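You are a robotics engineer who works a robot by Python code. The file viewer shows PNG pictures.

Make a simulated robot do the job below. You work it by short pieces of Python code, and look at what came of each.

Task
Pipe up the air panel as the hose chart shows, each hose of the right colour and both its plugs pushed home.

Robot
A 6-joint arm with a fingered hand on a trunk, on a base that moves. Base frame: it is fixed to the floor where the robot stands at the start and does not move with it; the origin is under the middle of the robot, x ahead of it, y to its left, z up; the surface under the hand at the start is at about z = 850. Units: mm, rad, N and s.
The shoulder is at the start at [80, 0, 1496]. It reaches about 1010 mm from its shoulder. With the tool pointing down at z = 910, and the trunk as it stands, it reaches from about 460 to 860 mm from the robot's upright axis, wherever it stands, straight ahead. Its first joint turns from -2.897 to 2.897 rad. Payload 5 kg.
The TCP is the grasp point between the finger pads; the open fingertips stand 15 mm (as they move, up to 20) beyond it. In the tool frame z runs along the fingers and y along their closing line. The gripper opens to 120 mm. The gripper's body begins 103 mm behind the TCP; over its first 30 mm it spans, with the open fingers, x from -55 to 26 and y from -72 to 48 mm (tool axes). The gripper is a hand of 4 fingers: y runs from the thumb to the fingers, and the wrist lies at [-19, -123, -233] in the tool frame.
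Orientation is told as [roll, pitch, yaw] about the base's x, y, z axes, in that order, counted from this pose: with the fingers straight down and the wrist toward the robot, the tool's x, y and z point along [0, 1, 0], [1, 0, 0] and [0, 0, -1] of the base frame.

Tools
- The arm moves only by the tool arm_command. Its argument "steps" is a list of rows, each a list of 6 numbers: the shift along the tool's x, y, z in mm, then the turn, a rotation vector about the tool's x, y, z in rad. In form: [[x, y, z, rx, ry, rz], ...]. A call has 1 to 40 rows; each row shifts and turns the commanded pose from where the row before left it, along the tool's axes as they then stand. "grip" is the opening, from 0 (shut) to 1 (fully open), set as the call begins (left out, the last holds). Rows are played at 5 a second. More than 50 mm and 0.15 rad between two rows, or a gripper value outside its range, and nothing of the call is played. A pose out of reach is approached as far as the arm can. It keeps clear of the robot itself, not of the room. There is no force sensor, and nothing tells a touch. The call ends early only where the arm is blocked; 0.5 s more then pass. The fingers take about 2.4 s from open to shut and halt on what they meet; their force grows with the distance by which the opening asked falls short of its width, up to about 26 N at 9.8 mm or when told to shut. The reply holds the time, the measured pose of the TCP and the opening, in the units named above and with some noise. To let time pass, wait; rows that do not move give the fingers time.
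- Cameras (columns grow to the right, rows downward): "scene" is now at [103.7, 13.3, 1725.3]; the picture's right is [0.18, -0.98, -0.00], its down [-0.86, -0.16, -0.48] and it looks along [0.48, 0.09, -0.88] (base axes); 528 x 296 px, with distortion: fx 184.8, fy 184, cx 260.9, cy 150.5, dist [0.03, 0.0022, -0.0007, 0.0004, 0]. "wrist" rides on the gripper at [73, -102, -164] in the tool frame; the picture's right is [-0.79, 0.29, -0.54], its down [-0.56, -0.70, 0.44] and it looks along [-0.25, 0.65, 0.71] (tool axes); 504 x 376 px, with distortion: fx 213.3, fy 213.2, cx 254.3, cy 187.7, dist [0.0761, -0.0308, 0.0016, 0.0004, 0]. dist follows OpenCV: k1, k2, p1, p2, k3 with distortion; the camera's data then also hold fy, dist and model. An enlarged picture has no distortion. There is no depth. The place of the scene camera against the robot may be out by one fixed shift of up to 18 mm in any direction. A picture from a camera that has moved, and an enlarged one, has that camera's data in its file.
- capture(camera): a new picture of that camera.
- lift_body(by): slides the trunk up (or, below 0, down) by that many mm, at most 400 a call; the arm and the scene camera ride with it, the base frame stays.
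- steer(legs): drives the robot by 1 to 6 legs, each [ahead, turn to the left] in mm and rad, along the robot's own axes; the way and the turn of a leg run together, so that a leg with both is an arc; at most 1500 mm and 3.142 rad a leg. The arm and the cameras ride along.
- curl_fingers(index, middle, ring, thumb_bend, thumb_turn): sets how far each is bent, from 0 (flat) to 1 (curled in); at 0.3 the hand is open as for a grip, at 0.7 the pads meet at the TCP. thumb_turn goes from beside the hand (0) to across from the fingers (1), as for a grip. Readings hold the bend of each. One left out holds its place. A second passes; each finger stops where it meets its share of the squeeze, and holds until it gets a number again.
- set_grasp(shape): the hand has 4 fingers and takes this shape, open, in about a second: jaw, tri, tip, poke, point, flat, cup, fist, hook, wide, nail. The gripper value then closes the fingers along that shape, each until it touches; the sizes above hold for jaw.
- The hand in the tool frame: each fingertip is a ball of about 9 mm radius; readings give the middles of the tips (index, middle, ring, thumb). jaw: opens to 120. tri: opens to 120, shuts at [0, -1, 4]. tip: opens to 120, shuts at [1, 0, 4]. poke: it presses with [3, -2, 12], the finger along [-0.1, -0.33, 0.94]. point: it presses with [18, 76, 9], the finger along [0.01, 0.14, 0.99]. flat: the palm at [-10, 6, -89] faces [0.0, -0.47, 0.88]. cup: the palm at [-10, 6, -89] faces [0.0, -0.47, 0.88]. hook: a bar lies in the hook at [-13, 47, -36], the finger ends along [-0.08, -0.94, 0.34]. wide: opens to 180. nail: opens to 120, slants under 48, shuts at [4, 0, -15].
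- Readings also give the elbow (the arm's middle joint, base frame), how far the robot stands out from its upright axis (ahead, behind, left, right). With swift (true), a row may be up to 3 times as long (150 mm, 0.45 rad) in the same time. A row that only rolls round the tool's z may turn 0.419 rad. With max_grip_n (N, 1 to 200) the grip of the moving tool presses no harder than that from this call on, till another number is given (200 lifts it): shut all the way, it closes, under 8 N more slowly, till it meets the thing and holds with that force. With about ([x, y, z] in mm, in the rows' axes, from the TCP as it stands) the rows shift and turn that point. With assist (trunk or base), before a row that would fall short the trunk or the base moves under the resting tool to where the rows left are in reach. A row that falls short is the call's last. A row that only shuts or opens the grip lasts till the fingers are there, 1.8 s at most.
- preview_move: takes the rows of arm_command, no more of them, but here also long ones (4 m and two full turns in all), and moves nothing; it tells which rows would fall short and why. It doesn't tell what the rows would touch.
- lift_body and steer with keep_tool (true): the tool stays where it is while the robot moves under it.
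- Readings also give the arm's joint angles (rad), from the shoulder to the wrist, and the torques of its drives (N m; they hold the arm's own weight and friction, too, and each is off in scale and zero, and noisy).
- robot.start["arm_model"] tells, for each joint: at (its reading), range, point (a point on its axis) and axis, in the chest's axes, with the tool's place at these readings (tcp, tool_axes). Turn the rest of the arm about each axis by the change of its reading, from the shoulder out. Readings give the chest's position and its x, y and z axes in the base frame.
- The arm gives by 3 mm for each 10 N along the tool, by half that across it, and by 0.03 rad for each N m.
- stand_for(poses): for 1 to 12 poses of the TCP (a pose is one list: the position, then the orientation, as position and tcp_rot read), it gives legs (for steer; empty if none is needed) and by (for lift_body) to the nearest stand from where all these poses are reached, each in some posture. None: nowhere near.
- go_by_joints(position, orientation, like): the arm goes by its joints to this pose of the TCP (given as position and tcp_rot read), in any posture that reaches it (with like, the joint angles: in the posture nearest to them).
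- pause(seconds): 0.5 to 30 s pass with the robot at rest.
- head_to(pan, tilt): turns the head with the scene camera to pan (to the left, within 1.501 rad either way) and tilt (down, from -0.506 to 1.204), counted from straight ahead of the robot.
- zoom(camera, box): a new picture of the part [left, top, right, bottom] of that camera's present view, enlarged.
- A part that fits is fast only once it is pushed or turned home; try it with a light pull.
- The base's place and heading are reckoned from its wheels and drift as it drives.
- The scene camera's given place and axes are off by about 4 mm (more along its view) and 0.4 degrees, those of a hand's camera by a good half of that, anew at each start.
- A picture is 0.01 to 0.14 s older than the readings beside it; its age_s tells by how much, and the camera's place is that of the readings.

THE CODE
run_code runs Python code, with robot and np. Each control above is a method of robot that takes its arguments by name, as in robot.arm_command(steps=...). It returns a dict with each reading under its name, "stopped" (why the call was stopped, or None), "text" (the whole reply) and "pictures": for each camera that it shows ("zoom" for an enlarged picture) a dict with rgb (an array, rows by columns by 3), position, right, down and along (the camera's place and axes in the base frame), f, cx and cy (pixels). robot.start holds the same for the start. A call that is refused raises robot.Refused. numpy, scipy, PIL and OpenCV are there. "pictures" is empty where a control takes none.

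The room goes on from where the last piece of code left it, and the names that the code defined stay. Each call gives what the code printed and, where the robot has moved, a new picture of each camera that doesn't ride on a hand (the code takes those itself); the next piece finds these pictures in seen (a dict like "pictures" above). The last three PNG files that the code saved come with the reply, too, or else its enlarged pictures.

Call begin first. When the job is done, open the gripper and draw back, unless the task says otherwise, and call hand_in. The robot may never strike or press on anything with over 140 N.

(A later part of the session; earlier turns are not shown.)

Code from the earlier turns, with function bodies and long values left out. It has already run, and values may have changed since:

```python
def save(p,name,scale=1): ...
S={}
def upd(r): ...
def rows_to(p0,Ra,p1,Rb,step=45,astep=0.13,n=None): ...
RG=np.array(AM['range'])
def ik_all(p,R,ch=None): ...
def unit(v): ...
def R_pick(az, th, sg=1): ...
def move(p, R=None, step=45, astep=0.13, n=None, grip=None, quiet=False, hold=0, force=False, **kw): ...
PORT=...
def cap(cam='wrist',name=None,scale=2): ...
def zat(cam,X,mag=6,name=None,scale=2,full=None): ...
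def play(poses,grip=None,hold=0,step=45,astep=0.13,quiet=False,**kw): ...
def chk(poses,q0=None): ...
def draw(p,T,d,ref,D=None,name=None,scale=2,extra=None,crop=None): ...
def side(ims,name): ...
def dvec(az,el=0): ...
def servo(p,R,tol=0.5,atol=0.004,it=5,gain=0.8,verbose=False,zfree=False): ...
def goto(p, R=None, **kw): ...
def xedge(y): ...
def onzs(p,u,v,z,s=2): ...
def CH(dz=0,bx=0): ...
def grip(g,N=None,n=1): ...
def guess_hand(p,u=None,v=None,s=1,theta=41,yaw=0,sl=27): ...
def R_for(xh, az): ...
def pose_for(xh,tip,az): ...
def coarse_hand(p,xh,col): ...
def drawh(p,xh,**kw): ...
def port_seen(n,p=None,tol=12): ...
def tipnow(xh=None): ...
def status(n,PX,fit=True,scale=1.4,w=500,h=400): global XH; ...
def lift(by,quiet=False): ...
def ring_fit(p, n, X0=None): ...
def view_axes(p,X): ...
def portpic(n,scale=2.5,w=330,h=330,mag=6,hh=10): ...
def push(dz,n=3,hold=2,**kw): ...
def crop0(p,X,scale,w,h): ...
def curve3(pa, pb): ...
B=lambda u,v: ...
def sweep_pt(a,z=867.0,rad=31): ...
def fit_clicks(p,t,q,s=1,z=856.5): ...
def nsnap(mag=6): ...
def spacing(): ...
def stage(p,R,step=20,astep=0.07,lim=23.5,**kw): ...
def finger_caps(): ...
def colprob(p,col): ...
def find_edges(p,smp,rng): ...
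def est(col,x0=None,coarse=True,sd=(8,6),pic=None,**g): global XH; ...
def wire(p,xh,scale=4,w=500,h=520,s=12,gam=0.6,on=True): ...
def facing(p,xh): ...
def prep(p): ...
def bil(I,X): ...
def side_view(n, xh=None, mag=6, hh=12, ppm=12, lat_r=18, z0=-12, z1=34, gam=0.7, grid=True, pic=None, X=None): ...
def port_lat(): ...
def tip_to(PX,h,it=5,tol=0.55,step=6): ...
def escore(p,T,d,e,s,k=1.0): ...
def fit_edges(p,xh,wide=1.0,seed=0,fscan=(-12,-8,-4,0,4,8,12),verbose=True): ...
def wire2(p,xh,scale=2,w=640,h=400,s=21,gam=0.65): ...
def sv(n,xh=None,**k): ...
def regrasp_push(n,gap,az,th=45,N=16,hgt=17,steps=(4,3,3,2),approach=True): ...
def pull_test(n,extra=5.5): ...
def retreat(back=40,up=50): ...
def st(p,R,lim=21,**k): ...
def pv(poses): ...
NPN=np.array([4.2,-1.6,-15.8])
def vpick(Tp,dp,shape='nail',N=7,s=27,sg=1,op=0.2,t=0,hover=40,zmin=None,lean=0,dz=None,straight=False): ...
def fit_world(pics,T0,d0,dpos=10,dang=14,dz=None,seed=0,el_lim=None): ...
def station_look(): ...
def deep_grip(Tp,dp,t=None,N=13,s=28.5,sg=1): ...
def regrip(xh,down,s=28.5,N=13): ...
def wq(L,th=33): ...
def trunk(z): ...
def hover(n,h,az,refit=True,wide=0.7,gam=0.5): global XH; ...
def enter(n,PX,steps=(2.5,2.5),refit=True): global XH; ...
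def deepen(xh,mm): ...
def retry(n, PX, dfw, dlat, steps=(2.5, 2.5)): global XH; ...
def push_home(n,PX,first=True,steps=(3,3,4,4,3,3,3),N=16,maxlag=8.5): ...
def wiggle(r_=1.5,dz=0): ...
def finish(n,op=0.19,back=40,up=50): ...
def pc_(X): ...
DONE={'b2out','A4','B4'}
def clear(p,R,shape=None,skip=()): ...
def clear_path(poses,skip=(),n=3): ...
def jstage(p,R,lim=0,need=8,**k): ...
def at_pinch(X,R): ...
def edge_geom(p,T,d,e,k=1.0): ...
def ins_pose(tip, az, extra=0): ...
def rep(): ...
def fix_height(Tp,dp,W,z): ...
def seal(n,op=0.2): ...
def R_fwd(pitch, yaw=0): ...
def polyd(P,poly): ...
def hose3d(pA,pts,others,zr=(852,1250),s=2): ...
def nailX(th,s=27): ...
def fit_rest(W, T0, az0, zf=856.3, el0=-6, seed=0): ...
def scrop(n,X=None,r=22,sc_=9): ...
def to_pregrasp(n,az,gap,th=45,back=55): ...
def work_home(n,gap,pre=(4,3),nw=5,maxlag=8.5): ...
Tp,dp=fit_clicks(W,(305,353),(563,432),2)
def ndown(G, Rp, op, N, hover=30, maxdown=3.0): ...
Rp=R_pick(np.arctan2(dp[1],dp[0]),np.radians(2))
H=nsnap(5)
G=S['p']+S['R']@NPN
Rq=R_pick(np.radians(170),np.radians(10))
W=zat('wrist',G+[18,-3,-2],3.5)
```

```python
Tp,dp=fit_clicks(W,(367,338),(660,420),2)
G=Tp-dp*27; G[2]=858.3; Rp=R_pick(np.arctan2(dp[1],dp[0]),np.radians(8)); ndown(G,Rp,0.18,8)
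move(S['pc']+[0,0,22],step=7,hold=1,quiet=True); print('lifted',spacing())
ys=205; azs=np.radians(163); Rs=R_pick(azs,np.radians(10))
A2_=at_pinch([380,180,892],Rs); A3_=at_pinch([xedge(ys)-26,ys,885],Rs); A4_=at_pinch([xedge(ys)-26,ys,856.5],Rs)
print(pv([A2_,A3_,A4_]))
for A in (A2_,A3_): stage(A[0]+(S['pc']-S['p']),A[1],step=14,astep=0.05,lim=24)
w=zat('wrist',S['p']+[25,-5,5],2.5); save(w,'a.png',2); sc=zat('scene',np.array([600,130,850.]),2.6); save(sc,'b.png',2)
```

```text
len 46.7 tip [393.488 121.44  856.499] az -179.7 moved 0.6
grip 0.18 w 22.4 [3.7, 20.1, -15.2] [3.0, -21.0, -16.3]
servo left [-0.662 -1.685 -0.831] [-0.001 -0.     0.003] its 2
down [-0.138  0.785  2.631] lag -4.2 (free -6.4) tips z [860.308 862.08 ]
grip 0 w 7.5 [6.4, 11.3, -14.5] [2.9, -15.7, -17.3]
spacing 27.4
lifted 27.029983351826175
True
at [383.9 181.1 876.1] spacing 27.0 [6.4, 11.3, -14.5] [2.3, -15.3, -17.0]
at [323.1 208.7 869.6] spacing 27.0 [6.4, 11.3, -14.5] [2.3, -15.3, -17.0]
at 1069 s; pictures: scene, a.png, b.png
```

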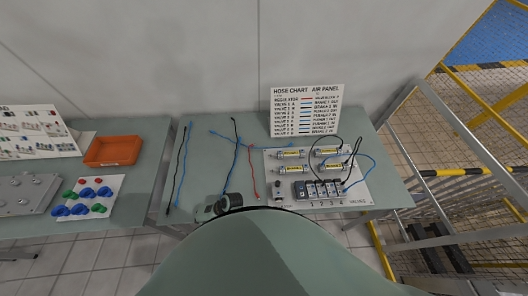

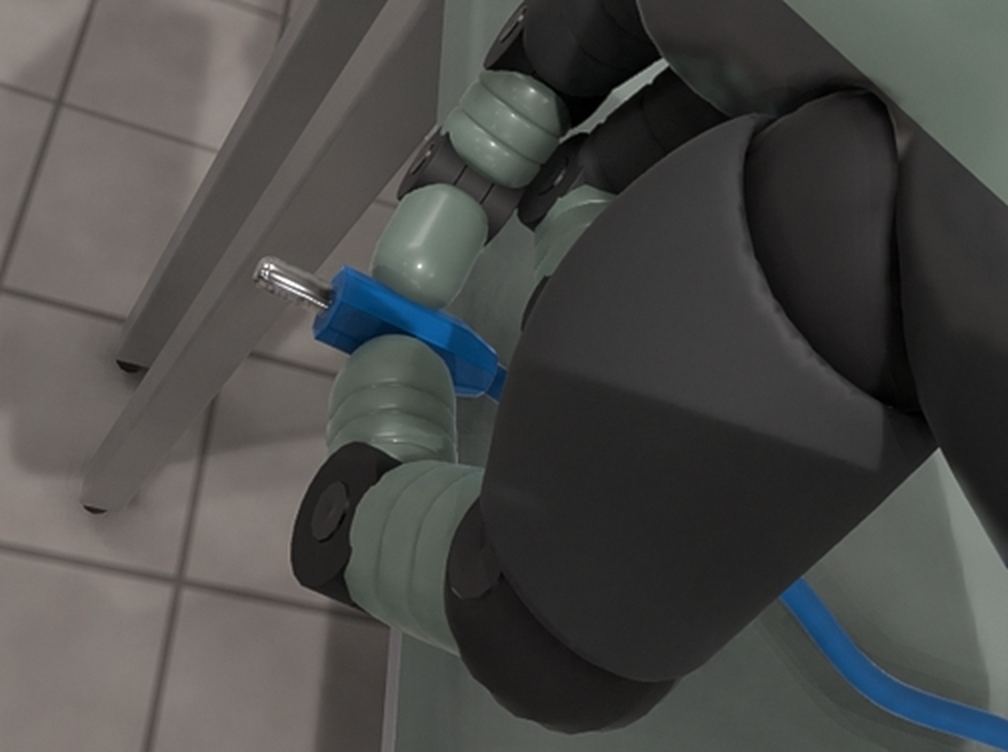

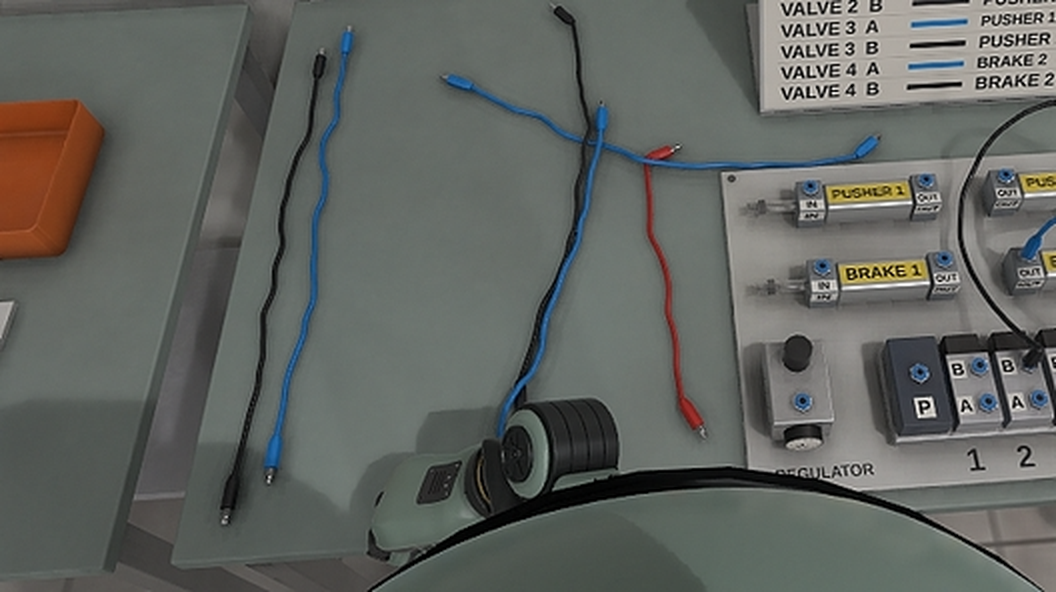

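```python
goto(*at_pinch([xedge(ys)-28,ys,857.5],Rs),step=7,hold=1,quiet=True); rep()
T0,d0,Wa,Wb=station_look()
Tp,dp,ims=fit_world([Wa,Wb],T0,d0); side(ims,'a.png'); print(T0,d0,Tp-dp*28.5)
```

```text
[322.7 206.1 839.9] lag [ 1.593  0.967 -5.549] [6.4, 11.3, -14.5] [2.3, -15.3, -17.0] 4.5 9.23
grip 0.26 w 30.9 [3.0, 24.3, -15.3] [3.4, -26.6, -16.0]
grip 0.26 w 30.5 [0.9, 19.1, 3.7] [-0.1, -22.9, 3.0]
T [303.298 200.739 848.565] az 173.3 el 3.0 score 18.0 shift [ 0.8 -0.7]
[295.036 212.58  848.405] [-0.946  0.293 -0.139] [331.564 197.429 847.05 ]
at 1079 s; pictures: scene, a.png
```

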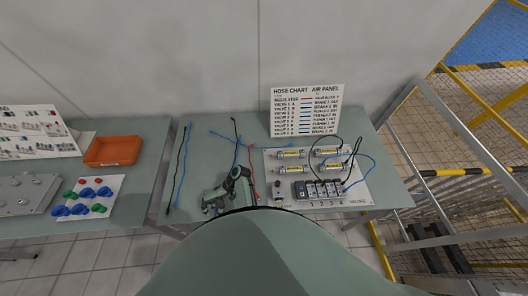

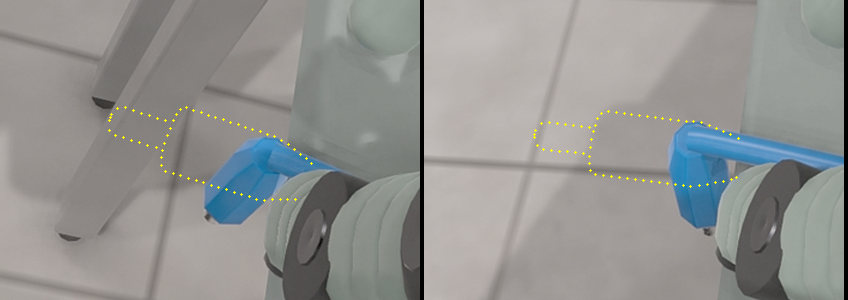

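```python
def scan(n,ths,azs,done=()):
    old=set(DONE); DONE.update(done)
    for th_ in ths:
        row=[]
        for az_ in azs:
            p_,R_=pose_for(nailX(th_),PORT[n]+[0,0,-8],np.radians(az_)); c=clear(p_,R_,shape='nail',skip=(n,))[0]; row.append('%d:%.0f %s'%(az_,c[0],c[1].replace('port ','')))
        print(n,th_,' | '.join(row))
    DONE.clear(); DONE.update(old)
scan('p2out',(15,20,25,30),(-70,-80,-90,-100,-105,-110,-120))
scan('A2',(12,17,22),(-40,-50,-60,-70,-80))
scan('p1out',(15,20,25),(-70,-80,-90,-100,-110),('p2out',))
scan('b1out',(15,20,25),(-60,-70,-80,-90,-100,-110,-120))
scan('A3',(15,20,25),(-30,-45,-60,-75,-90,-105),('A2',))
scan('B3',(15,20,25),(-90,-105,-120,-135,-150),('A2','A3'))
```

```text
p2out 15 -70:-10 valves | -80:-6 b1 | -90:-22 b1 | -100:-19 b1 | -105:-2 b1 | -110:4 p1 | -120:-22 p1
p2out 20 -70:-10 valves | -80:-2 b1 | -90:-10 b1 | -100:-9 b1 | -105:1 b1 | -110:6 p1 | -120:-10 p1
p2out 25 -70:0 valves | -80:10 b1 | -90:5 b1 | -100:6 b1 | -105:12 b1 | -110:15 p1 | -120:5 p1
p2out 30 -70:14 valves | -80:16 p2 | -90:17 p2 | -100:17 p2 | -105:17 p2 | -110:17 p2 | -120:16 p2
A2 12 -40:9 A1 | -50:9 B1 | -60:4 B2 | -70:-2 B2 | -80:-9 B2
A2 17 -40:10 A1 | -50:10 B2 | -60:4 B2 | -70:-2 B2 | -80:-9 B2
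A2 22 -40:12 A1 | -50:10 B2 | -60:4 B2 | -70:-2 B2 | -80:-8 B2
p1out 15 -70:12 reg | -80:-6 b1 | -90:-15 b1rod | -100:-6 b1rod | -110:16 p1rod
p1out 20 -70:10 reg | -80:-2 b1 | -90:0 b1rod | -100:5 b1rod | -110:16 p1
p1out 25 -70:15 reg | -80:10 b1 | -90:13 b1 | -100:17 p1 | -110:17 p1
b1out 15 -60:-18 valves | -70:4 reg | -80:-22 reg | -90:-22 knob | -100:-22 reg | -110:11 reg | -120:-14 b1rod
b1out 20 -60:-15 valves | -70:3 reg | -80:-18 reg | -90:-22 knob | -100:-18 reg | -110:12 reg | -120:0 b1rod
b1out 25 -60:-2 valves | -70:9 reg | -80:-3 reg | -90:-22 knob | -100:-16 knob | -110:16 b1 | -120:16 b1rod
A3 15 -30:-11 A2 | -45:-1 A2 | -60:-11 B2 | -75:-5 B2 | -90:-0 B2 | -105:-4 B2
A3 20 -30:-11 A2 | -45:-1 A2 | -60:-11 B2 | -75:-5 B2 | -90:-1 B2 | -105:-4 B2
A3 25 -30:-11 A2 | -45:-0 A2 | -60:-11 B2 | -75:-4 B2 | -90:-1 B2 | -105:-3 B2
B3 15 -90:-10 A3 | -105:-12 A2 | -120:-13 A2 | -135:-12 valves | -150:-8 b1
B3 20 -90:-10 A3 | -105:-12 A2 | -120:-13 A2 | -135:-6 valves | -150:-8 B2
B3 25 -90:-10 A3 | -105:-10 A3 | -120:-10 A2 | -135:-0 B2 | -150:-7 B2
at 1079 s; pictures: none, as the robot has not moved
```

```python
move(S['pc']+[30,0,25],R_pick(np.radians(165),np.radians(10)),step=15,quiet=True); upd(robot.set_grasp(shape='nail')); grip(0.14,8,0)
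move(np.array([440,185,925.]),R_pick(np.radians(165),np.radians(5)),step=15,hold=1,quiet=True)
W=zat('wrist',np.array([385,190,853.]),2.5); save(W,'a.png',2)
```

```text
grip 0.14 w 17.6 [4.2, 17.1, -15.4] [3.5, -18.7, -16.5]
at 1085 s; pictures: scene, a.png
```

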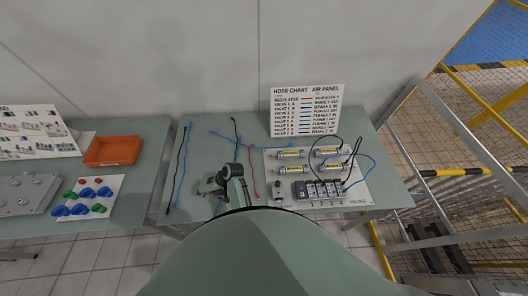

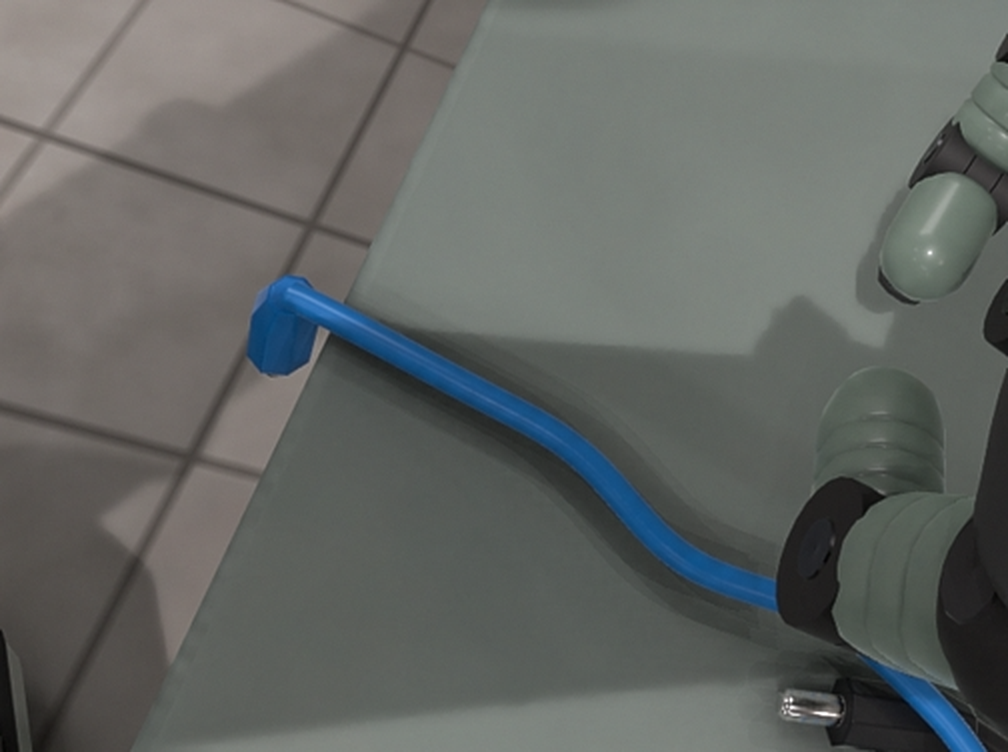

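```python
A_=onzs(W,430,366,855.5,2); B_=onzs(W,540,425,857,2); dh=unit(A_-B_); G=(A_+B_)/2; G[2]=858.8; print(A_,B_,np.degrees(np.arctan2(dh[1],dh[0])),onzs(W,288,290,852,2))
Rp=R_pick(np.arctan2(dh[1],dh[0]),np.radians(3)); ndown(G,Rp,0.13,8)
move(S['pc']+[0,0,30],step=6,hold=1,quiet=True); print(spacing())
if spacing()>17.5:
    move(S['pc']+[15,5,45],step=10,quiet=True); move(S['pc']+[75,30,0],step=12,hold=4,quiet=True); print(spacing(),S['p'])
w=zat('wrist',S['p']+[-45,10,-15],2.5); save(w,'a.png',2); sc=zat('scene',S['p']+[-20,0,-15],4); save(sc,'b.png',2)
```

```text
[371.469 188.947 855.5  ] [396.114 181.5   857.   ] 163.18708028274486 [340.547 198.884 852.   ]
grip 0.13 w 16.9 [3.8, 18.5, -15.1] [3.3, -17.7, -16.5]
servo left [ 0.278 -1.318 -0.698] [-0.002 -0.     0.007] its 2
down [ 0.122 -0.082  1.998] lag -3.5 (free -6.3) tips z [859.828 860.804]
grip 0 w 0.7 [4.9, 7.6, -15.1] [2.6, -11.6, -15.5]
spacing 19.3
19.34140636044856
18.713898578329424 [476.9 221.5 916.7]
at 1101 s; pictures: scene, a.png, b.png
```

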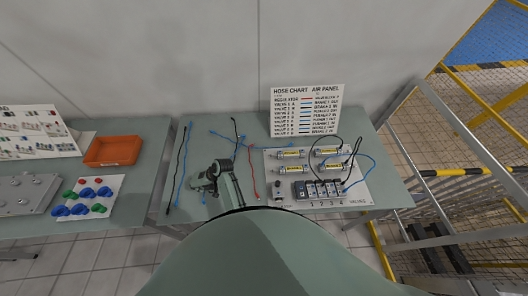

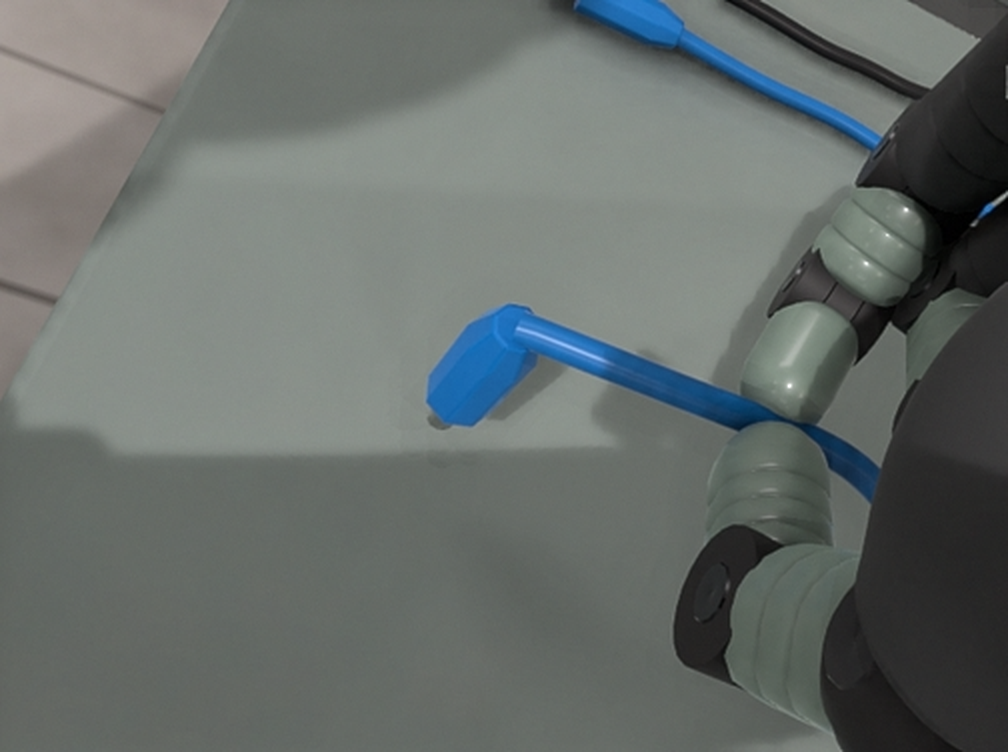

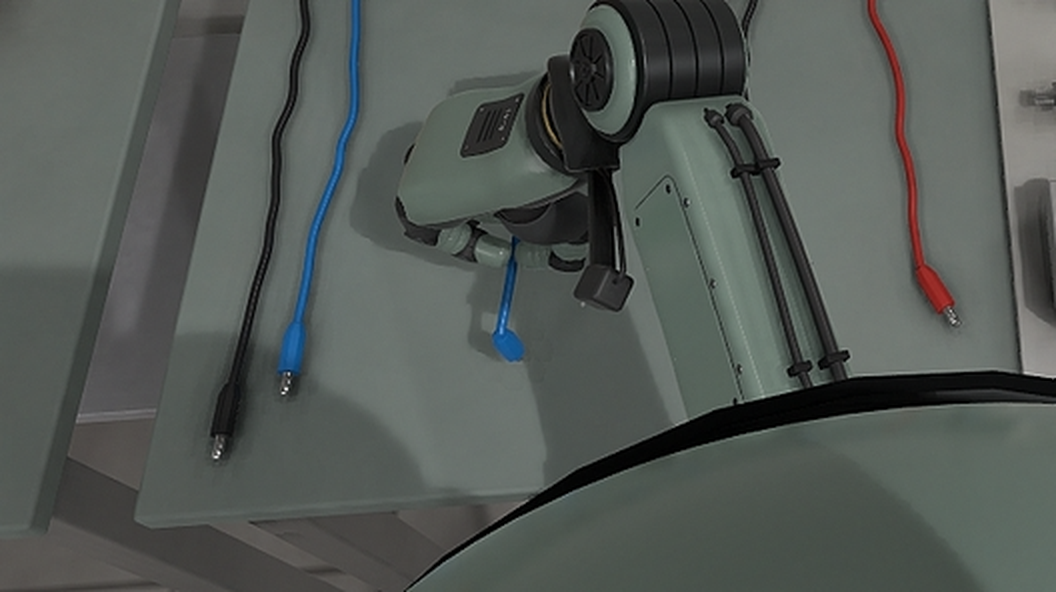

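```python
b_=-dvec(np.radians(163)); P0=S['pc'].copy(); Rn=S['Rc']; zp=(S['p']+S['R']@NPN)[2]; print(zp)
dz=zp-860
Ws=[(P0+[0,0,-(dz-44)],Rn),(P0+b_*14+[0,0,-(dz-38)],Rn),(P0+b_*34+[0,0,-(dz-22)],Rn),(P0+b_*46+[0,0,-(dz-8)],Rn),(P0+b_*54+[0,0,-(dz-2)],Rn)]
play(Ws,step=7,hold=2,quiet=True); rep(); G=S['p']+S['R']@NPN-b_*62
grip(0.18,None,0); move(S['pc']+[0,0,25],step=10,quiet=True); Rq=R_pick(np.radians(165),np.radians(10))
goto(G+b_*32+[0,0,56]-Rq@NPN,Rq,step=15,hold=1,quiet=True)
W=zat('wrist',G,3.5); save(W,'a.png',2)
```

```text
932.6994787454416
[528.7 205.1 847.1] lag [ 1.48  -0.952 -5.454] [4.9, 7.6, -15.1] [3.6, -11.0, -16.7] 15.53 9.32
grip 0.18 w 22.3 [3.8, 20.3, -14.8] [2.2, -20.4, -17.2]
at 1108 s; pictures: scene, a.png
```

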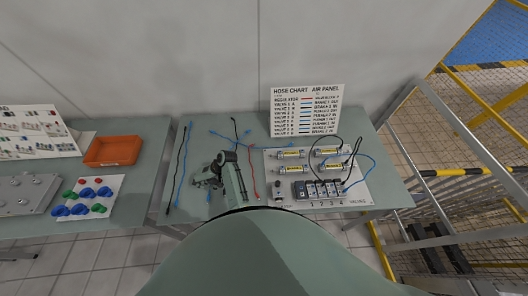

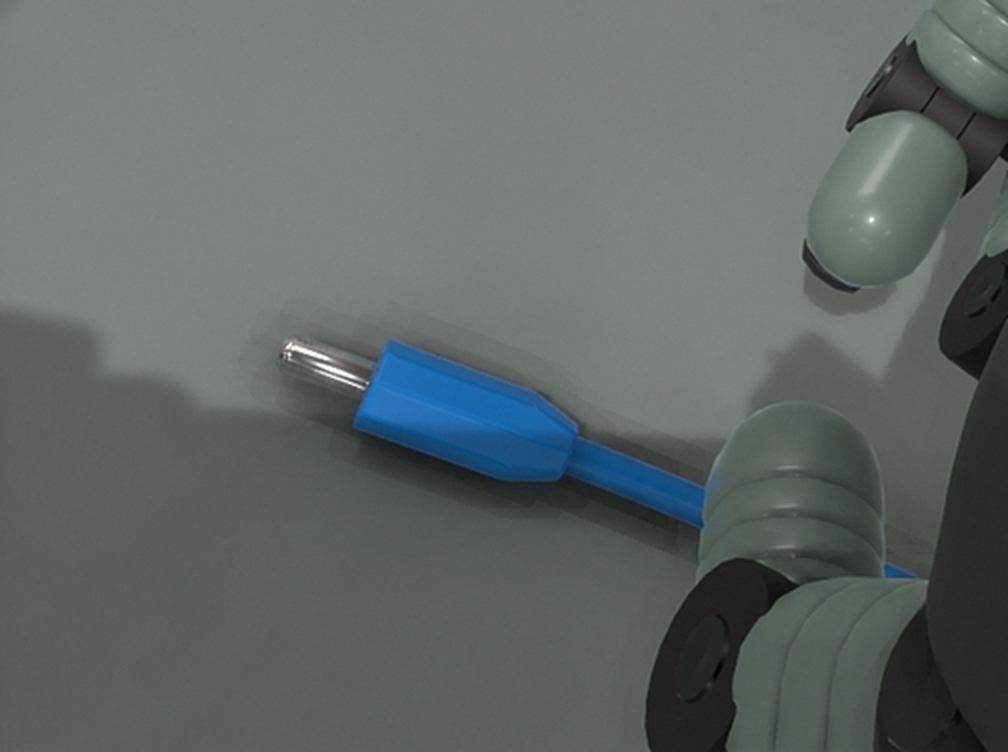

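```python
Tp,dp=fit_clicks(W,(280,350),(572,455),2)
G=Tp-dp*26.5; G[2]=858.0; Rp=R_pick(np.arctan2(dp[1],dp[0]),np.radians(17)); ndown(G,Rp,0.18,9,maxdown=3.5)
move(S['pc']+[0,0,25],step=7,hold=1,quiet=True); print('lifted',spacing())
H=nsnap(); XH=fit_edges(H,guess_hand(H,theta=17,sl=27)); side([wire2(H,XH,1.8,560,400,gam=0.8)],'a.png')
```

```text
len 46.8 tip [433.875 222.789 856.5  ] az 172.1 moved 0.1
grip 0.18 w 22.0 [3.8, 20.3, -14.8] [2.2, -20.4, -17.2]
servo left [-1.855 -0.603 -0.238] [0.001 0.005 0.003] its 2
down [ 0.955 -0.997  3.038] lag -2.6 (free -5.6) tips z [859.983 862.448]
grip 0 w 8.0 [5.3, 10.3, -15.0] [2.5, -16.0, -16.8]
spacing 26.5
lifted 26.509809505162426
tip [26.2 -5.6 -5. ] th,yaw,roll [18.1 -6.2 -3.5] facing 5.9 s 24.7 off [-1.1 -0.1  3.3] k -2.8 | alt 46.2@5.9 46.2@5.9 46.1@5.7 46.1@5.8 46.0@6.1 44.6@5.3
at 1120 s; pictures: scene, a.png
```

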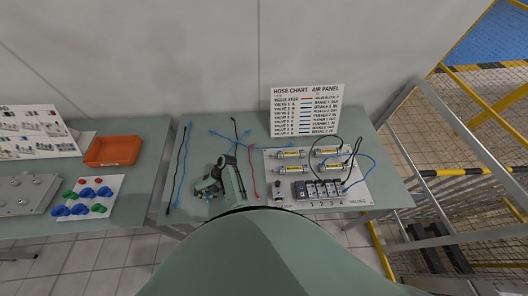

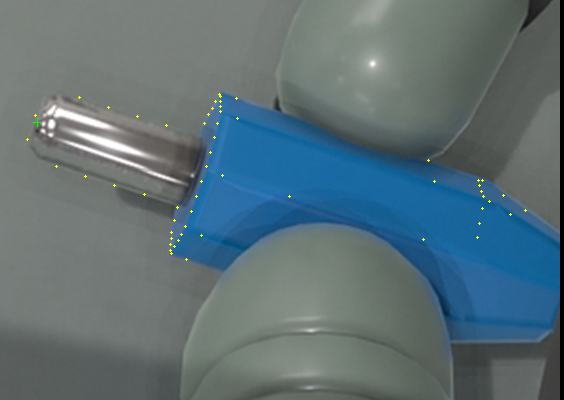

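```python
grip(0,10,0)
stage(S['pc']+[20,0,45],S['Rc'],step=12,lim=24)
p_,R_=pose_for(XH,[560,190,975],np.radians(-55)); jstage(p_,R_,lim=24)
H=nsnap(); X1=fit_edges(H,XH,wide=0.9); side([wire2(H,X1,1.8,560,400,gam=0.8)],'a.png'); sc=zat('scene',np.array([650,130,900.]),2.6); save(sc,'b.png',2)
```

```text
grip 0 w 7.8 [5.3, 10.3, -15.0] [2.5, -16.0, -16.8]
at [479.8 220.8 914.1] spacing 27.2 [5.9, 10.8, -13.5] [2.5, -16.0, -16.8]
jpath n 26 low 904 tcp box [470. 119. 919.] [570. 215. 999.] hand xmax 588 margin 0.32
clearance (53.8, 'table', 1)
at [573.1 180.7 994.9] spacing 26.6
tip [27.4 -5.4 -2.5] th,yaw,roll [ 17.8  -6.8 -11.7] facing 6.2 s 26.1 off [-1.9 -0.1  5.7] k -0.9 | alt 64.1@6.2 60.3@5.0 60.2@4.4 60.2@4.4 57.7@10.3 57.7@10.3
at 1127 s; pictures: scene, a.png, b.png
```

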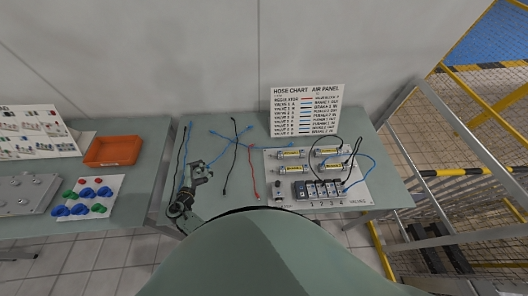

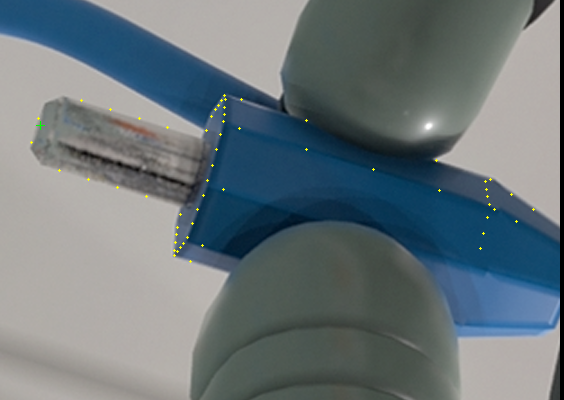

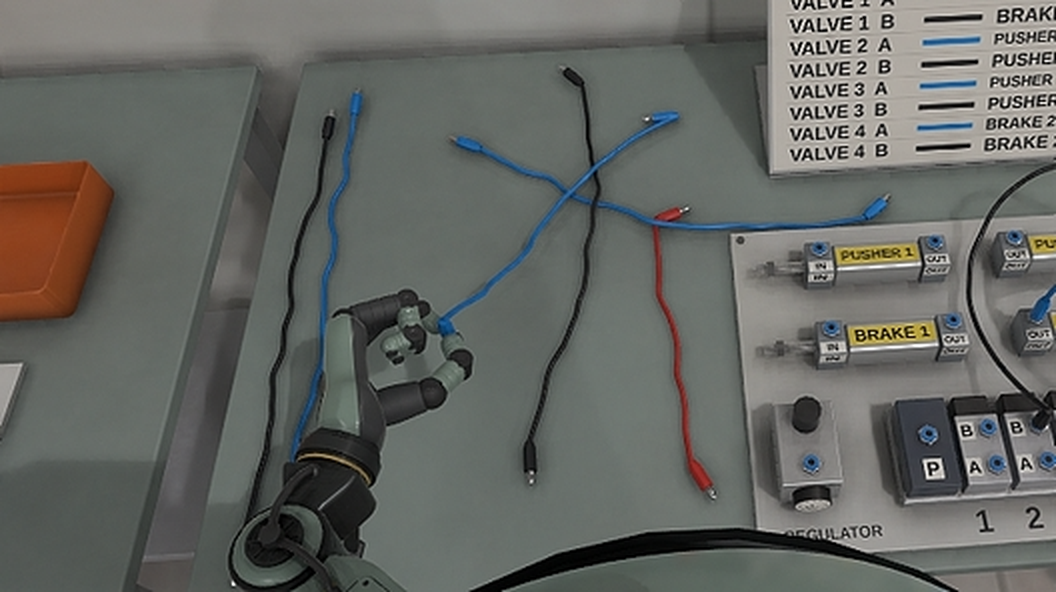

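```python
XH=X1; tgt='A2'; AZ=np.radians(-52)
R1=R_for(XH,np.radians(-55))
Ws=[(np.array([560,230,1130.]),R1),(np.array([560,240,1300.]),R1),(np.array([560,60,1250.]),R1),(np.array([560,-100,1120.]),R1)]
print(clear_path(Ws),chk(Ws)[0],pv(Ws))
play(Ws[:2],step=25,quiet=True); print(S['p'],spacing())
if spacing()>24: play(Ws[2:],step=25,quiet=True); print(S['p'],spacing())
H=nsnap(); X1=fit_edges(H,XH,wide=0.9); side([wire2(H,X1,1.8,560,400,gam=0.8)],'a.png'); sc=zat('scene',np.array([650,30,900.]),2.6); save(sc,'b.png',2)
```

```text
PREVIEW: would fall short: row 17, 18 (row 17: the arm would meet the robot's body; short by 20.0 mm and 0.0 rad; the last pose is in reach with the trunk moved by -50.0 mm; with assist the robot looks for a place from which the rows are in reach)
fingertips at the las
(109.2, 'table', 16) 0.25002152110596043 False
[ 563.9  243.3 1296.3] 25.583588489498496
!! time: 1133.9
position: [558.9, -52.2, 1155.0]
tcp_rot: [-1.268, -0.114, 0.614]
gripper_width: 5.4
shape: nail
bend: [0.75, 1.0, 1.0, 0.48, 1.0]
fingertips: [[3.9, 9.7, -14.3], [-10.8, -4.3, -66.9], [-32.6, -5.4, -76.1], [3.3, -15.7, -17.3]]
joint angles: [-0.197, -0.298, 0.0, 2.194, -0.792, -0.674, -0.539]
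joint torques: [-0.23, 5.5, -0.26, 10.79, -0.94, 1.45, 0.13]
elbow: [-1.0, -16.7, 1154.5]
out of reach, approached as far as the arm can: row 15 (row 15: the arm would meet the robot's body; short by 14.0 mm and 0.0 rad)
joints allow a turn about the tool's z of: [0.0, -1.92]
trunk travel left (down, up): [-836.0, 4.0]
robot x, y, heading: [-1.2, -3.4, 0.0]
stands out: [591.0, 296.0, 338.0, 338.0]
chest position: [-0.3, -0.6, 1556.4]
chest axes: [[1.0, 0.0, -0.0001], [0.0, 1.0, -0.0001], [0.0001, 0.0001, 1.0]]
head pan, tilt: [-0.148, 1.0]
[ 558.9  -52.2 1155. ] 25.583588489498496
tip [29.4 -5.5 -3.7] th,yaw,roll [14.5 -3.9 28.1] facing 7.4 s 28.1 off [-1.4 -0.6  5.1] k -3.0 | alt 73.4@7.4 73.3@7.4 73.3@7.4 73.2@7.2 73.2@7.5 63.3@10.4
at 1134 s; pictures: scene, a.png, b.png
```

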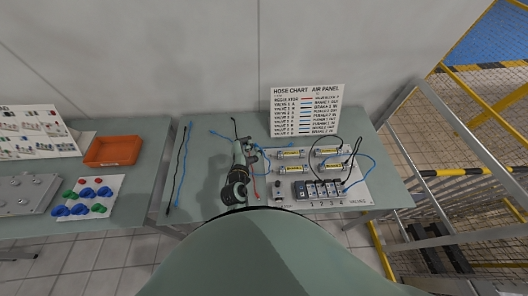

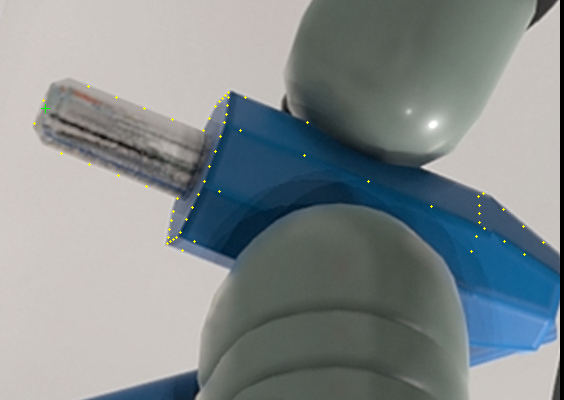

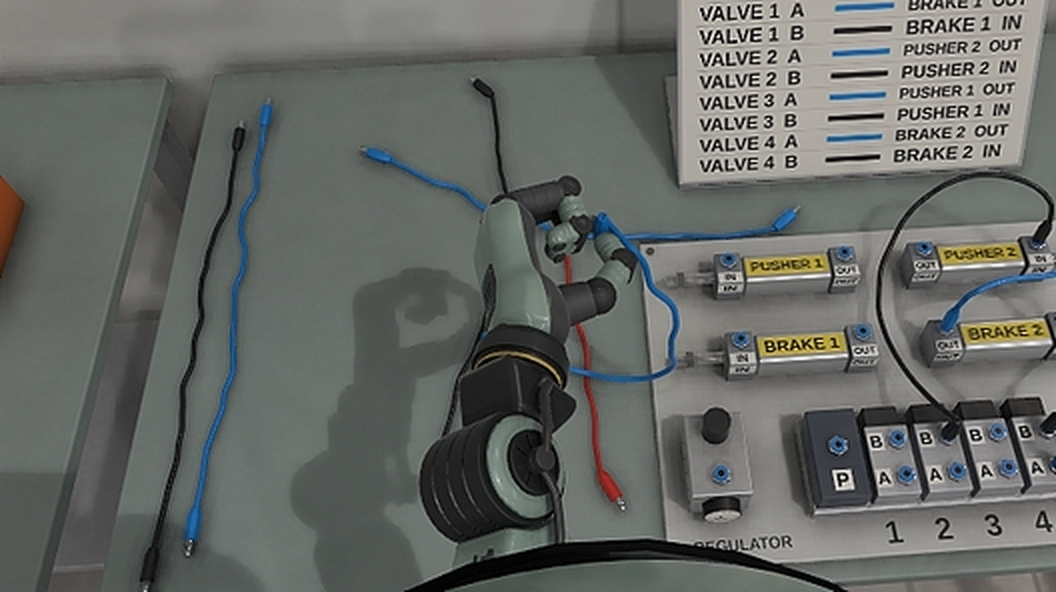

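```python
Rl=R_pick(np.radians(165),np.radians(15))
W1=(np.array([570,120,1040.]),S['Rc']); W2=(np.array([560,200,965.]),S['Rc'])
print(clear_path([W1,W2]),pv([W1,W2]))
play([W1,W2],step=30,quiet=True); print(S['p'],spacing())
sc=zat('scene',np.array([620,130,900.]),2.6); save(sc,'b.png',2); w=cap('wrist'); save(w,'a.png',2)
```

```text
(60.8, 'table', 16) True
[563.3 200.5 965.1] 23.908994123551075
at 1137 s; pictures: scene, b.png, a.png
```

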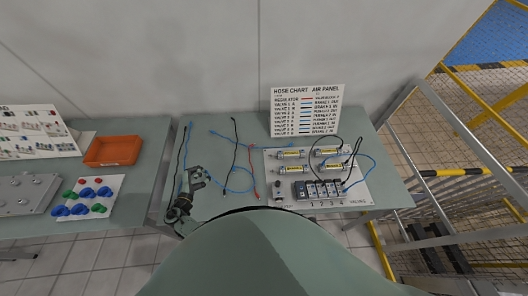

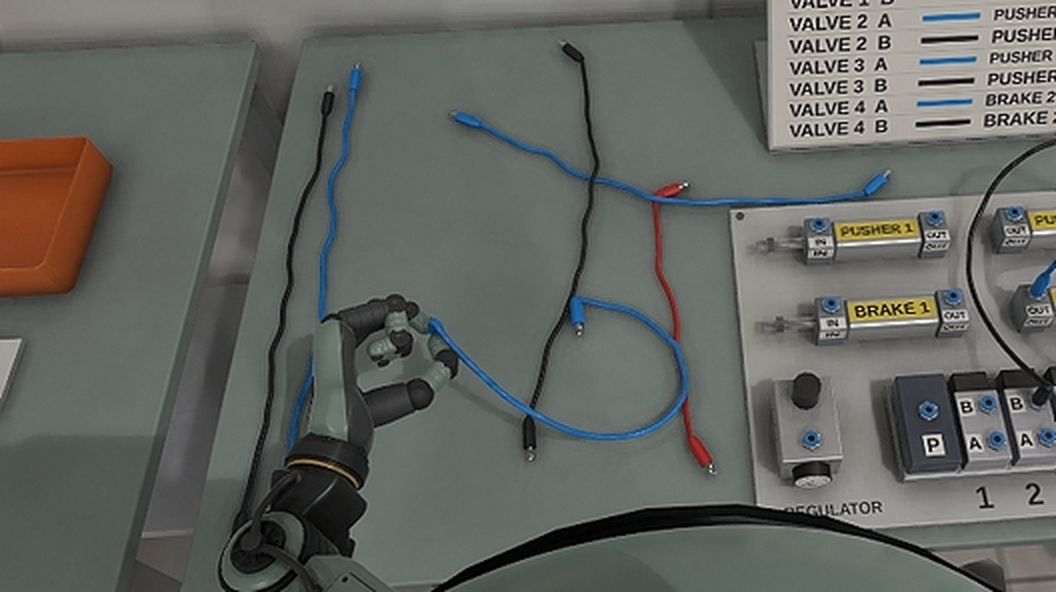

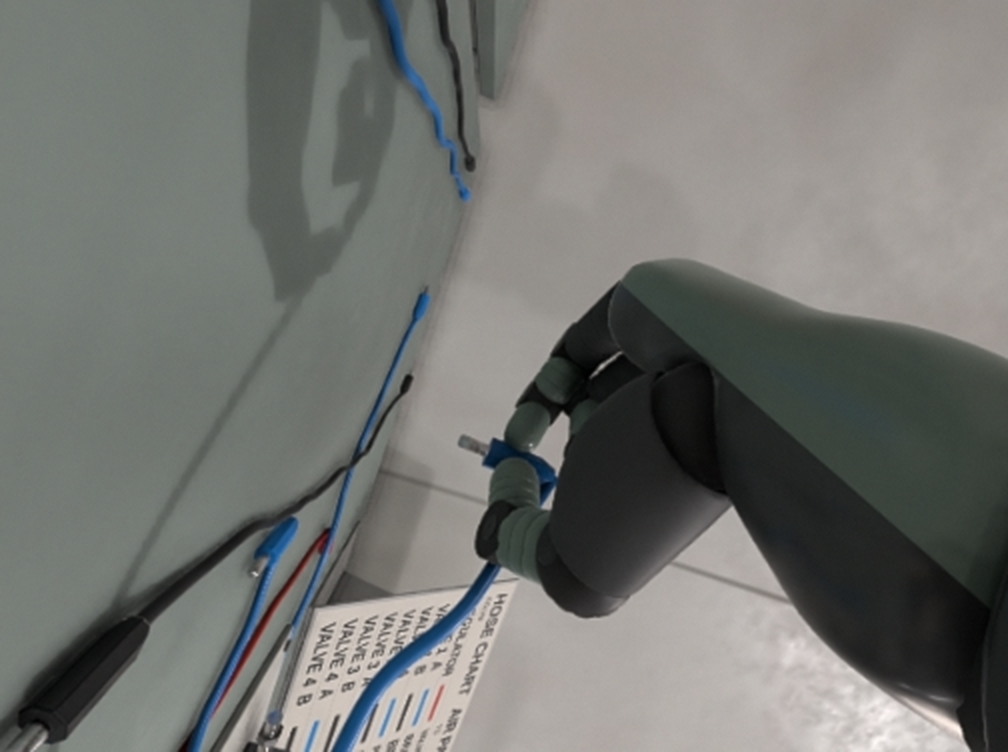

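```python
Rl=R_pick(np.radians(112),np.radians(12)); Wm=at_pinch([560,235,900],Rl); Wl=at_pinch([560,245,868],Rl)
print(clear_path([Wm]),pv([Wm,Wl]))
play([Wm,Wl],step=30,astep=0.13,quiet=True); print(S['p'],spacing())
G=S['p']+S['R']@NPN; print(G)
grip(0.18,None,0); move(S['pc']+[0,0,25],step=10,quiet=True); move(S['pc']-dvec(np.radians(112))*30+[0,0,25],step=15,hold=1,quiet=True)
W=zat('wrist',G,3); save(W,'a.png',2); sc=zat('scene',np.array([620,130,900.]),2.6); save(sc,'b.png',2)
```

```text
(38.2, 'table', 1) True
[565.8 246.9 853.4] 24.91646042278076
[564.106 246.961 869.739]
grip 0.18 w 21.6 [4.5, 20.2, -13.6] [3.1, -20.7, -16.8]
at 1144 s; pictures: scene, a.png, b.png
```

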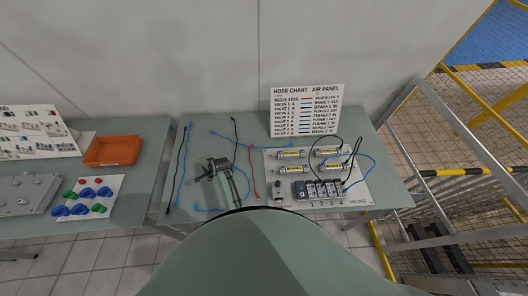

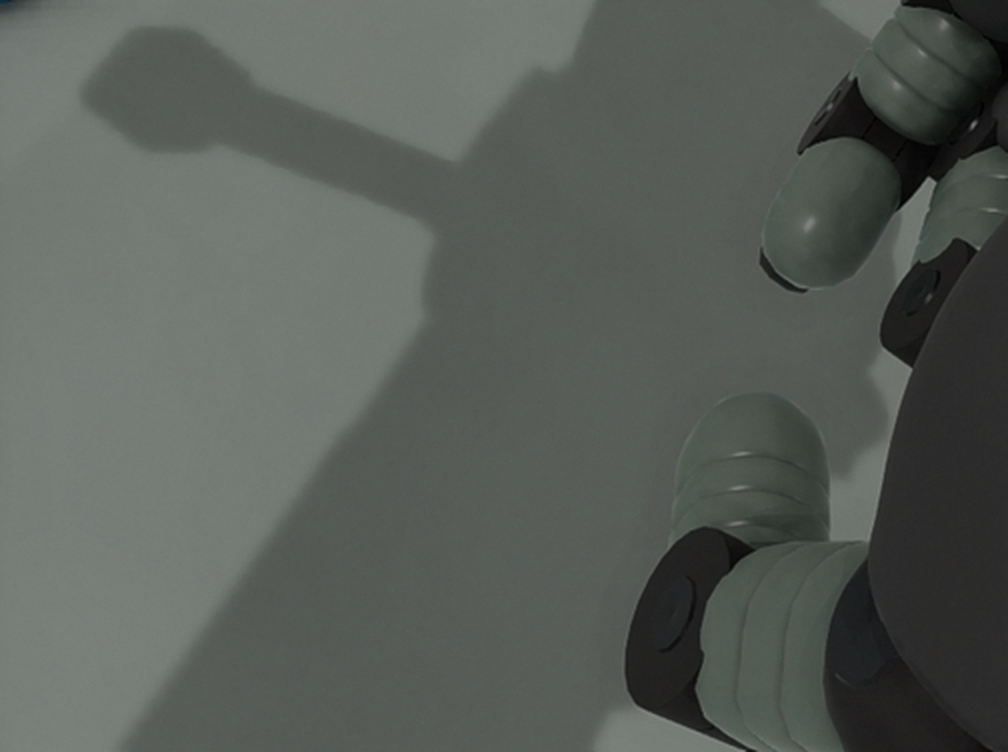

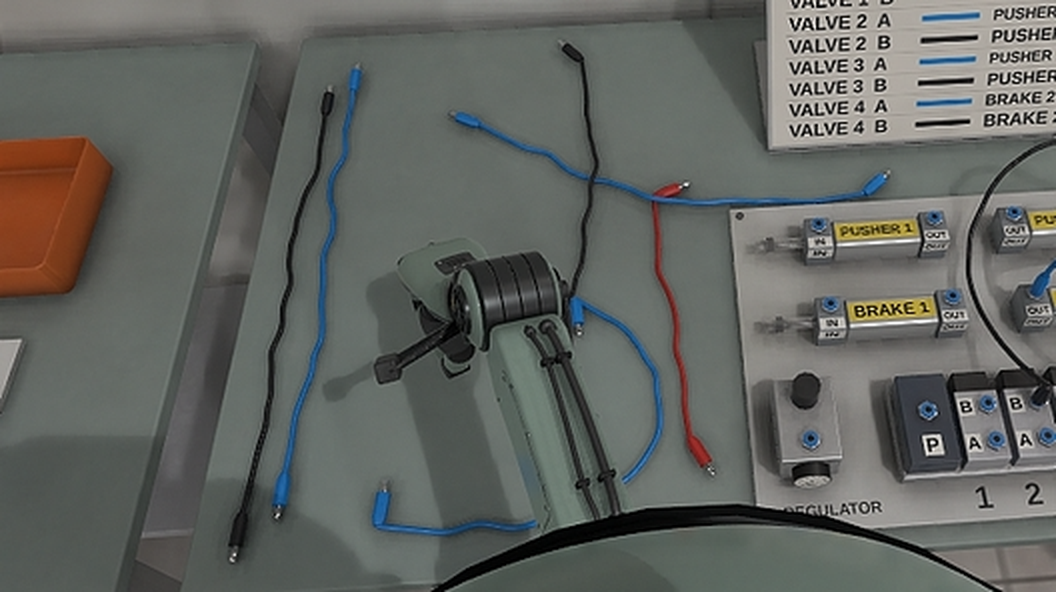

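```python
Xn=nailX(17)
def way_A2(Xn,azf):
    return [pose_for(Xn,[480,320,1020],np.radians(-100)),pose_for(Xn,[480,150,1200],np.radians(-100)),pose_for(Xn,[490,0,1235],np.radians(-100)),pose_for(Xn,[490,-170,1110],np.radians(-100)),pose_for(Xn,[470,-330,1000],np.radians(-90)),pose_for(Xn,PORT['A2']+[0,0,55],np.radians(azf)),pose_for(Xn,PORT['A2']+[0,0,-8],np.radians(azf))]
def pvlong(poses):
    rows=[];p0,Ra=S['pc'],S['Rc']
    for p,R in poses: rows+=rows_to(p0,Ra,np.array(p,float),R,120,0.4); p0,Ra=np.array(p,float),R
    t=robot.preview_move(steps=rows[:40])['text']; ok=t.startswith('every row')
    print(len(rows),'ok' if ok else t[:300]); return ok
for azf in (-52,-60,-68): 
    Wy=way_A2(Xn,azf); print(azf,chk(Wy)[0],clear_path(Wy,skip=('A2',))); pvlong(Wy)
```

```text
-52 -9 (8.8, 'port B2', 1)
16 would fall short: row 5, 6, 7, 8, 16 (row 5: joint 5 at its end (1 is at the shoulder); short by 53.0 mm and 0.0 rad; another posture of the arm reaches the last pose; with assist the robot looks for a place from which the rows are in reach)
fingertips at the last pose, as now bent (base frame): [[4
-60 -9 (3.9, 'port B2', 1)
16 would fall short: row 5, 6, 7, 8, 14, 15, 16 (row 5: joint 5 at its end (1 is at the shoulder); short by 53.0 mm and 0.0 rad; another posture of the arm reaches the last pose; with assist the robot looks for a place from which the rows are in reach)
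fingertips at the last pose, as now bent (base fra
-68 -9 (-1.1, 'port B2', 1)
15 would fall short: row 5, 6, 7, 8, 15 (row 5: joint 5 at its end (1 is at the shoulder); short by 53.0 mm and 0.0 rad; another posture of the arm reaches the last pose; with assist the robot looks for a place from which the rows are in reach)
fingertips at the last pose, as now bent (base frame): [[4
at 1144 s; pictures: scene
```

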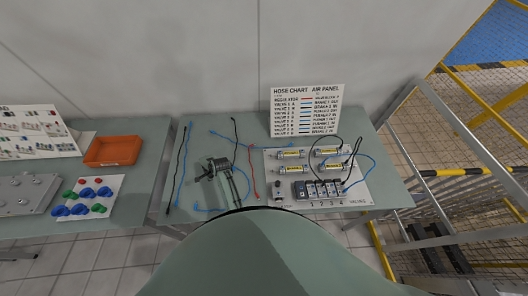

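```python
def qs(p,R,ch=None):
    s=[q for q in ik_all(p,R,ch) if q[5]<0 and q[3]>0.2]; return s[0].round(2) if s else None
print(RG.round(2))
for W_ in way_A2(Xn,-55): print(W_[0].round(),qs(*W_))
for dz_ in (60,0,-60,-120): print(dz_,[qs(*pose_for(Xn,PORT['A2']+[0,0,-8],np.radians(a_)),CH(dz_)) for a_ in (-52,-62)])
for a_ in (-52,-60,-70,-80):
    pvlong([pose_for(Xn,[600,100,1050],np.radians(-75)),pose_for(Xn,[540,-200,1050],np.radians(-90)),pose_for(Xn,[450,-366,1000],np.radians(-85)),pose_for(Xn,PORT['A2']+[0,0,40],np.radians(a_)),pose_for(Xn,PORT['A2']+[0,0,-8],np.radians(a_))])
```

```text
[[-2.86  2.86]
 [-1.15  2.16]
 [ 0.    0.  ]
 [ 0.03  2.57]
 [-2.86  2.86]
 [-2.01  2.01]
 [-3.    3.  ]]
[ 479.  306. 1047.] None
[ 479.  136. 1227.] [-0.87  0.34  0.    1.74 -1.53 -2.01 -0.27]
[ 489.  -14. 1262.] [-0.6   0.17  0.    2.09 -1.45 -1.8  -0.48]
[ 489. -184. 1137.] [-0.16 -0.1   0.    2.01 -1.23 -1.34 -0.24]
[ 472. -344. 1027.] [ 0.44 -0.2   0.    1.78 -1.06 -0.52 -0.27]
[ 401. -377.  997.] [ 1.23 -0.22  0.    1.71  1.34 -0.94 -2.89]
[ 401. -377.  934.] [ 1.23 -0.17  0.    1.47  1.48 -0.91 -3.12]
60 [array([ 1.26, -0.15,  0.  ,  1.45,  1.46, -0.98, -3.13]), array([ 1.15, -0.22,  0.  ,  1.51,  1.53, -0.71, -3.11])]
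0 [array([ 1.26, -0.19,  0.  ,  1.68,  1.35, -1.01, -2.92]), array([ 1.15, -0.26,  0.  ,  1.73,  1.33, -0.74, -2.85])]
-60 [array([ 1.26, -0.21,  0.  ,  1.87,  1.25, -1.06, -2.72]), array([ 1.15, -0.28,  0.  ,  1.92,  1.16, -0.79, -2.61])]
-120 [array([ 1.26, -0.2 ,  0.  ,  2.03,  1.16, -1.12, -2.54]), array([ 1.15, -0.27,  0.  ,  2.09,  1.02, -0.88, -2.4 ])]
12 would fall short: row 12 (row 12: joint 6 at its end (1 is at the shoulder); short by 24.0 mm and 0.017 rad; another posture of the arm reaches the last pose; with assist the robot looks for a place from which the rows are in reach)
fingertips at the last pose, as now bent (base frame): [[408.0, -35
12 would fall short: row 12 (row 12: joint 6 at its end (1 is at the shoulder); short by 13.0 mm and 0.017 rad; another posture of the arm reaches the last pose; with assist the robot looks for a place from which the rows are in reach)
fingertips at the last pose, as now bent (base frame): [[410.0, -35
11 would fall short: row 11 (row 11: joint 6 at its end (1 is at the shoulder); short by 11.0 mm and 0.017 rad; another posture of the arm reaches the last pose; with assist the robot looks for a place from which the rows are in reach)
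fingertips at the last pose, as now bent (base frame): [[412.0, -35
11 would fall short: row 11 (row 11: joint 6 at its end (1 is at the shoulder); short by 10.0 mm and 0.0 rad; another posture of the arm reaches the last pose; with assist the robot looks for a place from which the rows are in reach)
fingertips at the last pose, as now bent (base frame): [[413.0, -361.
at 1144 s; pictures: scene
```

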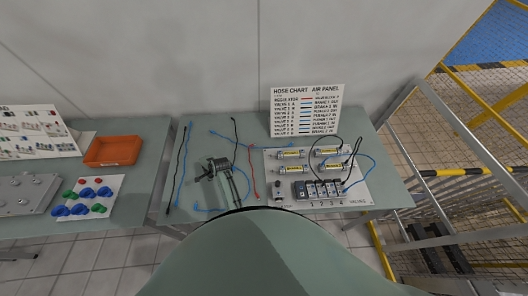

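```python
def way1(Xn): return [pose_for(Xn,P_,np.radians(a_)) for P_,a_ in (([530,300,1020],-50),([540,280,1200],-50),([550,90,1262],-65),([555,-100,1222],-88),([520,-230,1120],-95))]
for W_ in way1(Xn): print(W_[0].round(),qs(*W_))
pvlong(way1(Xn))
T0=onzs(sc,385,484,856.5,2); Q0=onzs(sc,380,524,856.5,2); d0=unit(T0-Q0); azp=np.arctan2(d0[1],d0[0]); print(T0,Q0,np.degrees(azp))
Rp=R_pick(azp,np.radians(12)); Pv=T0-d0*52+[0,0,60]-Rp@NPN; print(qs(Pv,Rp))
jstage(Pv,Rp)
W=zat('wrist',T0-d0*23,3.5); save(W,'a.png',2)
```

```text
[ 540.  290. 1047.] [-1.03  0.15  0.    1.46 -1.31 -1.26  0.06]
[ 550.  270. 1227.] [-0.99  0.2   0.    1.93 -1.16 -1.39 -0.46]
[ 558.   78. 1289.] [-0.68  0.13  0.    2.25 -1.1  -1.46 -0.7 ]
[ 557. -114. 1249.] [-0.28  0.08  0.    2.17 -1.12 -1.4  -0.58]
[ 520. -245. 1147.] [ 0.05 -0.08  0.    2.02 -1.08 -1.1  -0.38]
12 ok
[452.576 278.533 856.5  ] [413.408 281.494 856.5  ] -4.323294983222292
[-1.    0.27  0.    1.26 -0.5  -2.01  2.61]
Traceback (most recent call last):
  File "code253", line 6, in <module>
    jstage(Pv,Rp)
    ~~~~~~^^^^^^^
  File "code137", line 34, in jstage
    poses=jmove(p,R,dry=True,step=25,astep=0.08,**k); c=clear_path(poses); print('clearance',c)
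  File "code23", line 10, in jmove
    poses,q1=jpath(p,R,q1=q1,step=step,astep=astep)
             ~~~~~^^^^^^^^^^^^^^^^^^^^^^^^^^^^^^^^^
  File "code21", line 33, in jpath
    if q1 is None: raise RuntimeError('no posture')
                   ^^^^^^^^^^^^^^^^^^^^^^^^^^^^^^^^
RuntimeError: no posture
at 1144 s; pictures: scene
```

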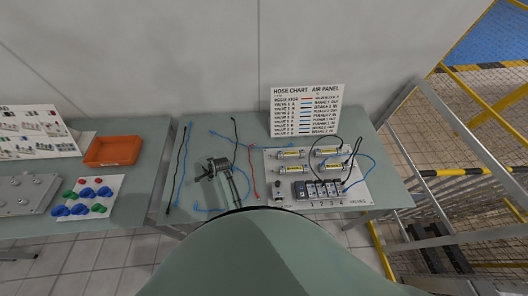

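```python
for t_ in (0,6,12,17):
    Rp=R_pick(azp,np.radians(t_)); print(t_,[qs(T0-d0*27+[0,0,h_]-Rp@NPN,Rp)[[4,5,6]] for h_ in (2,30,55)])
z6=zat('scene',T0-d0*23,6); side([draw(z6,None,None,None,scale=4,crop=(T0-d0*23,600,500))],'a.png')
```

```text
0 [array([-0.37, -1.84,  2.53]), array([-0.38, -1.94,  2.49]), array([-0.39, -2.02,  2.45])]
6 [array([-0.42, -1.82,  2.6 ]), array([-0.44, -1.91,  2.56]), array([-0.45, -1.99,  2.52])]
12 [array([-0.48, -1.8 ,  2.68]), array([-0.49, -1.89,  2.63]), array([-0.51, -1.96,  2.59])]
17 [array([-0.53, -1.77,  2.75]), array([-0.54, -1.86,  2.7 ]), array([-0.56, -1.93,  2.65])]
at 1144 s; pictures: a.png
```

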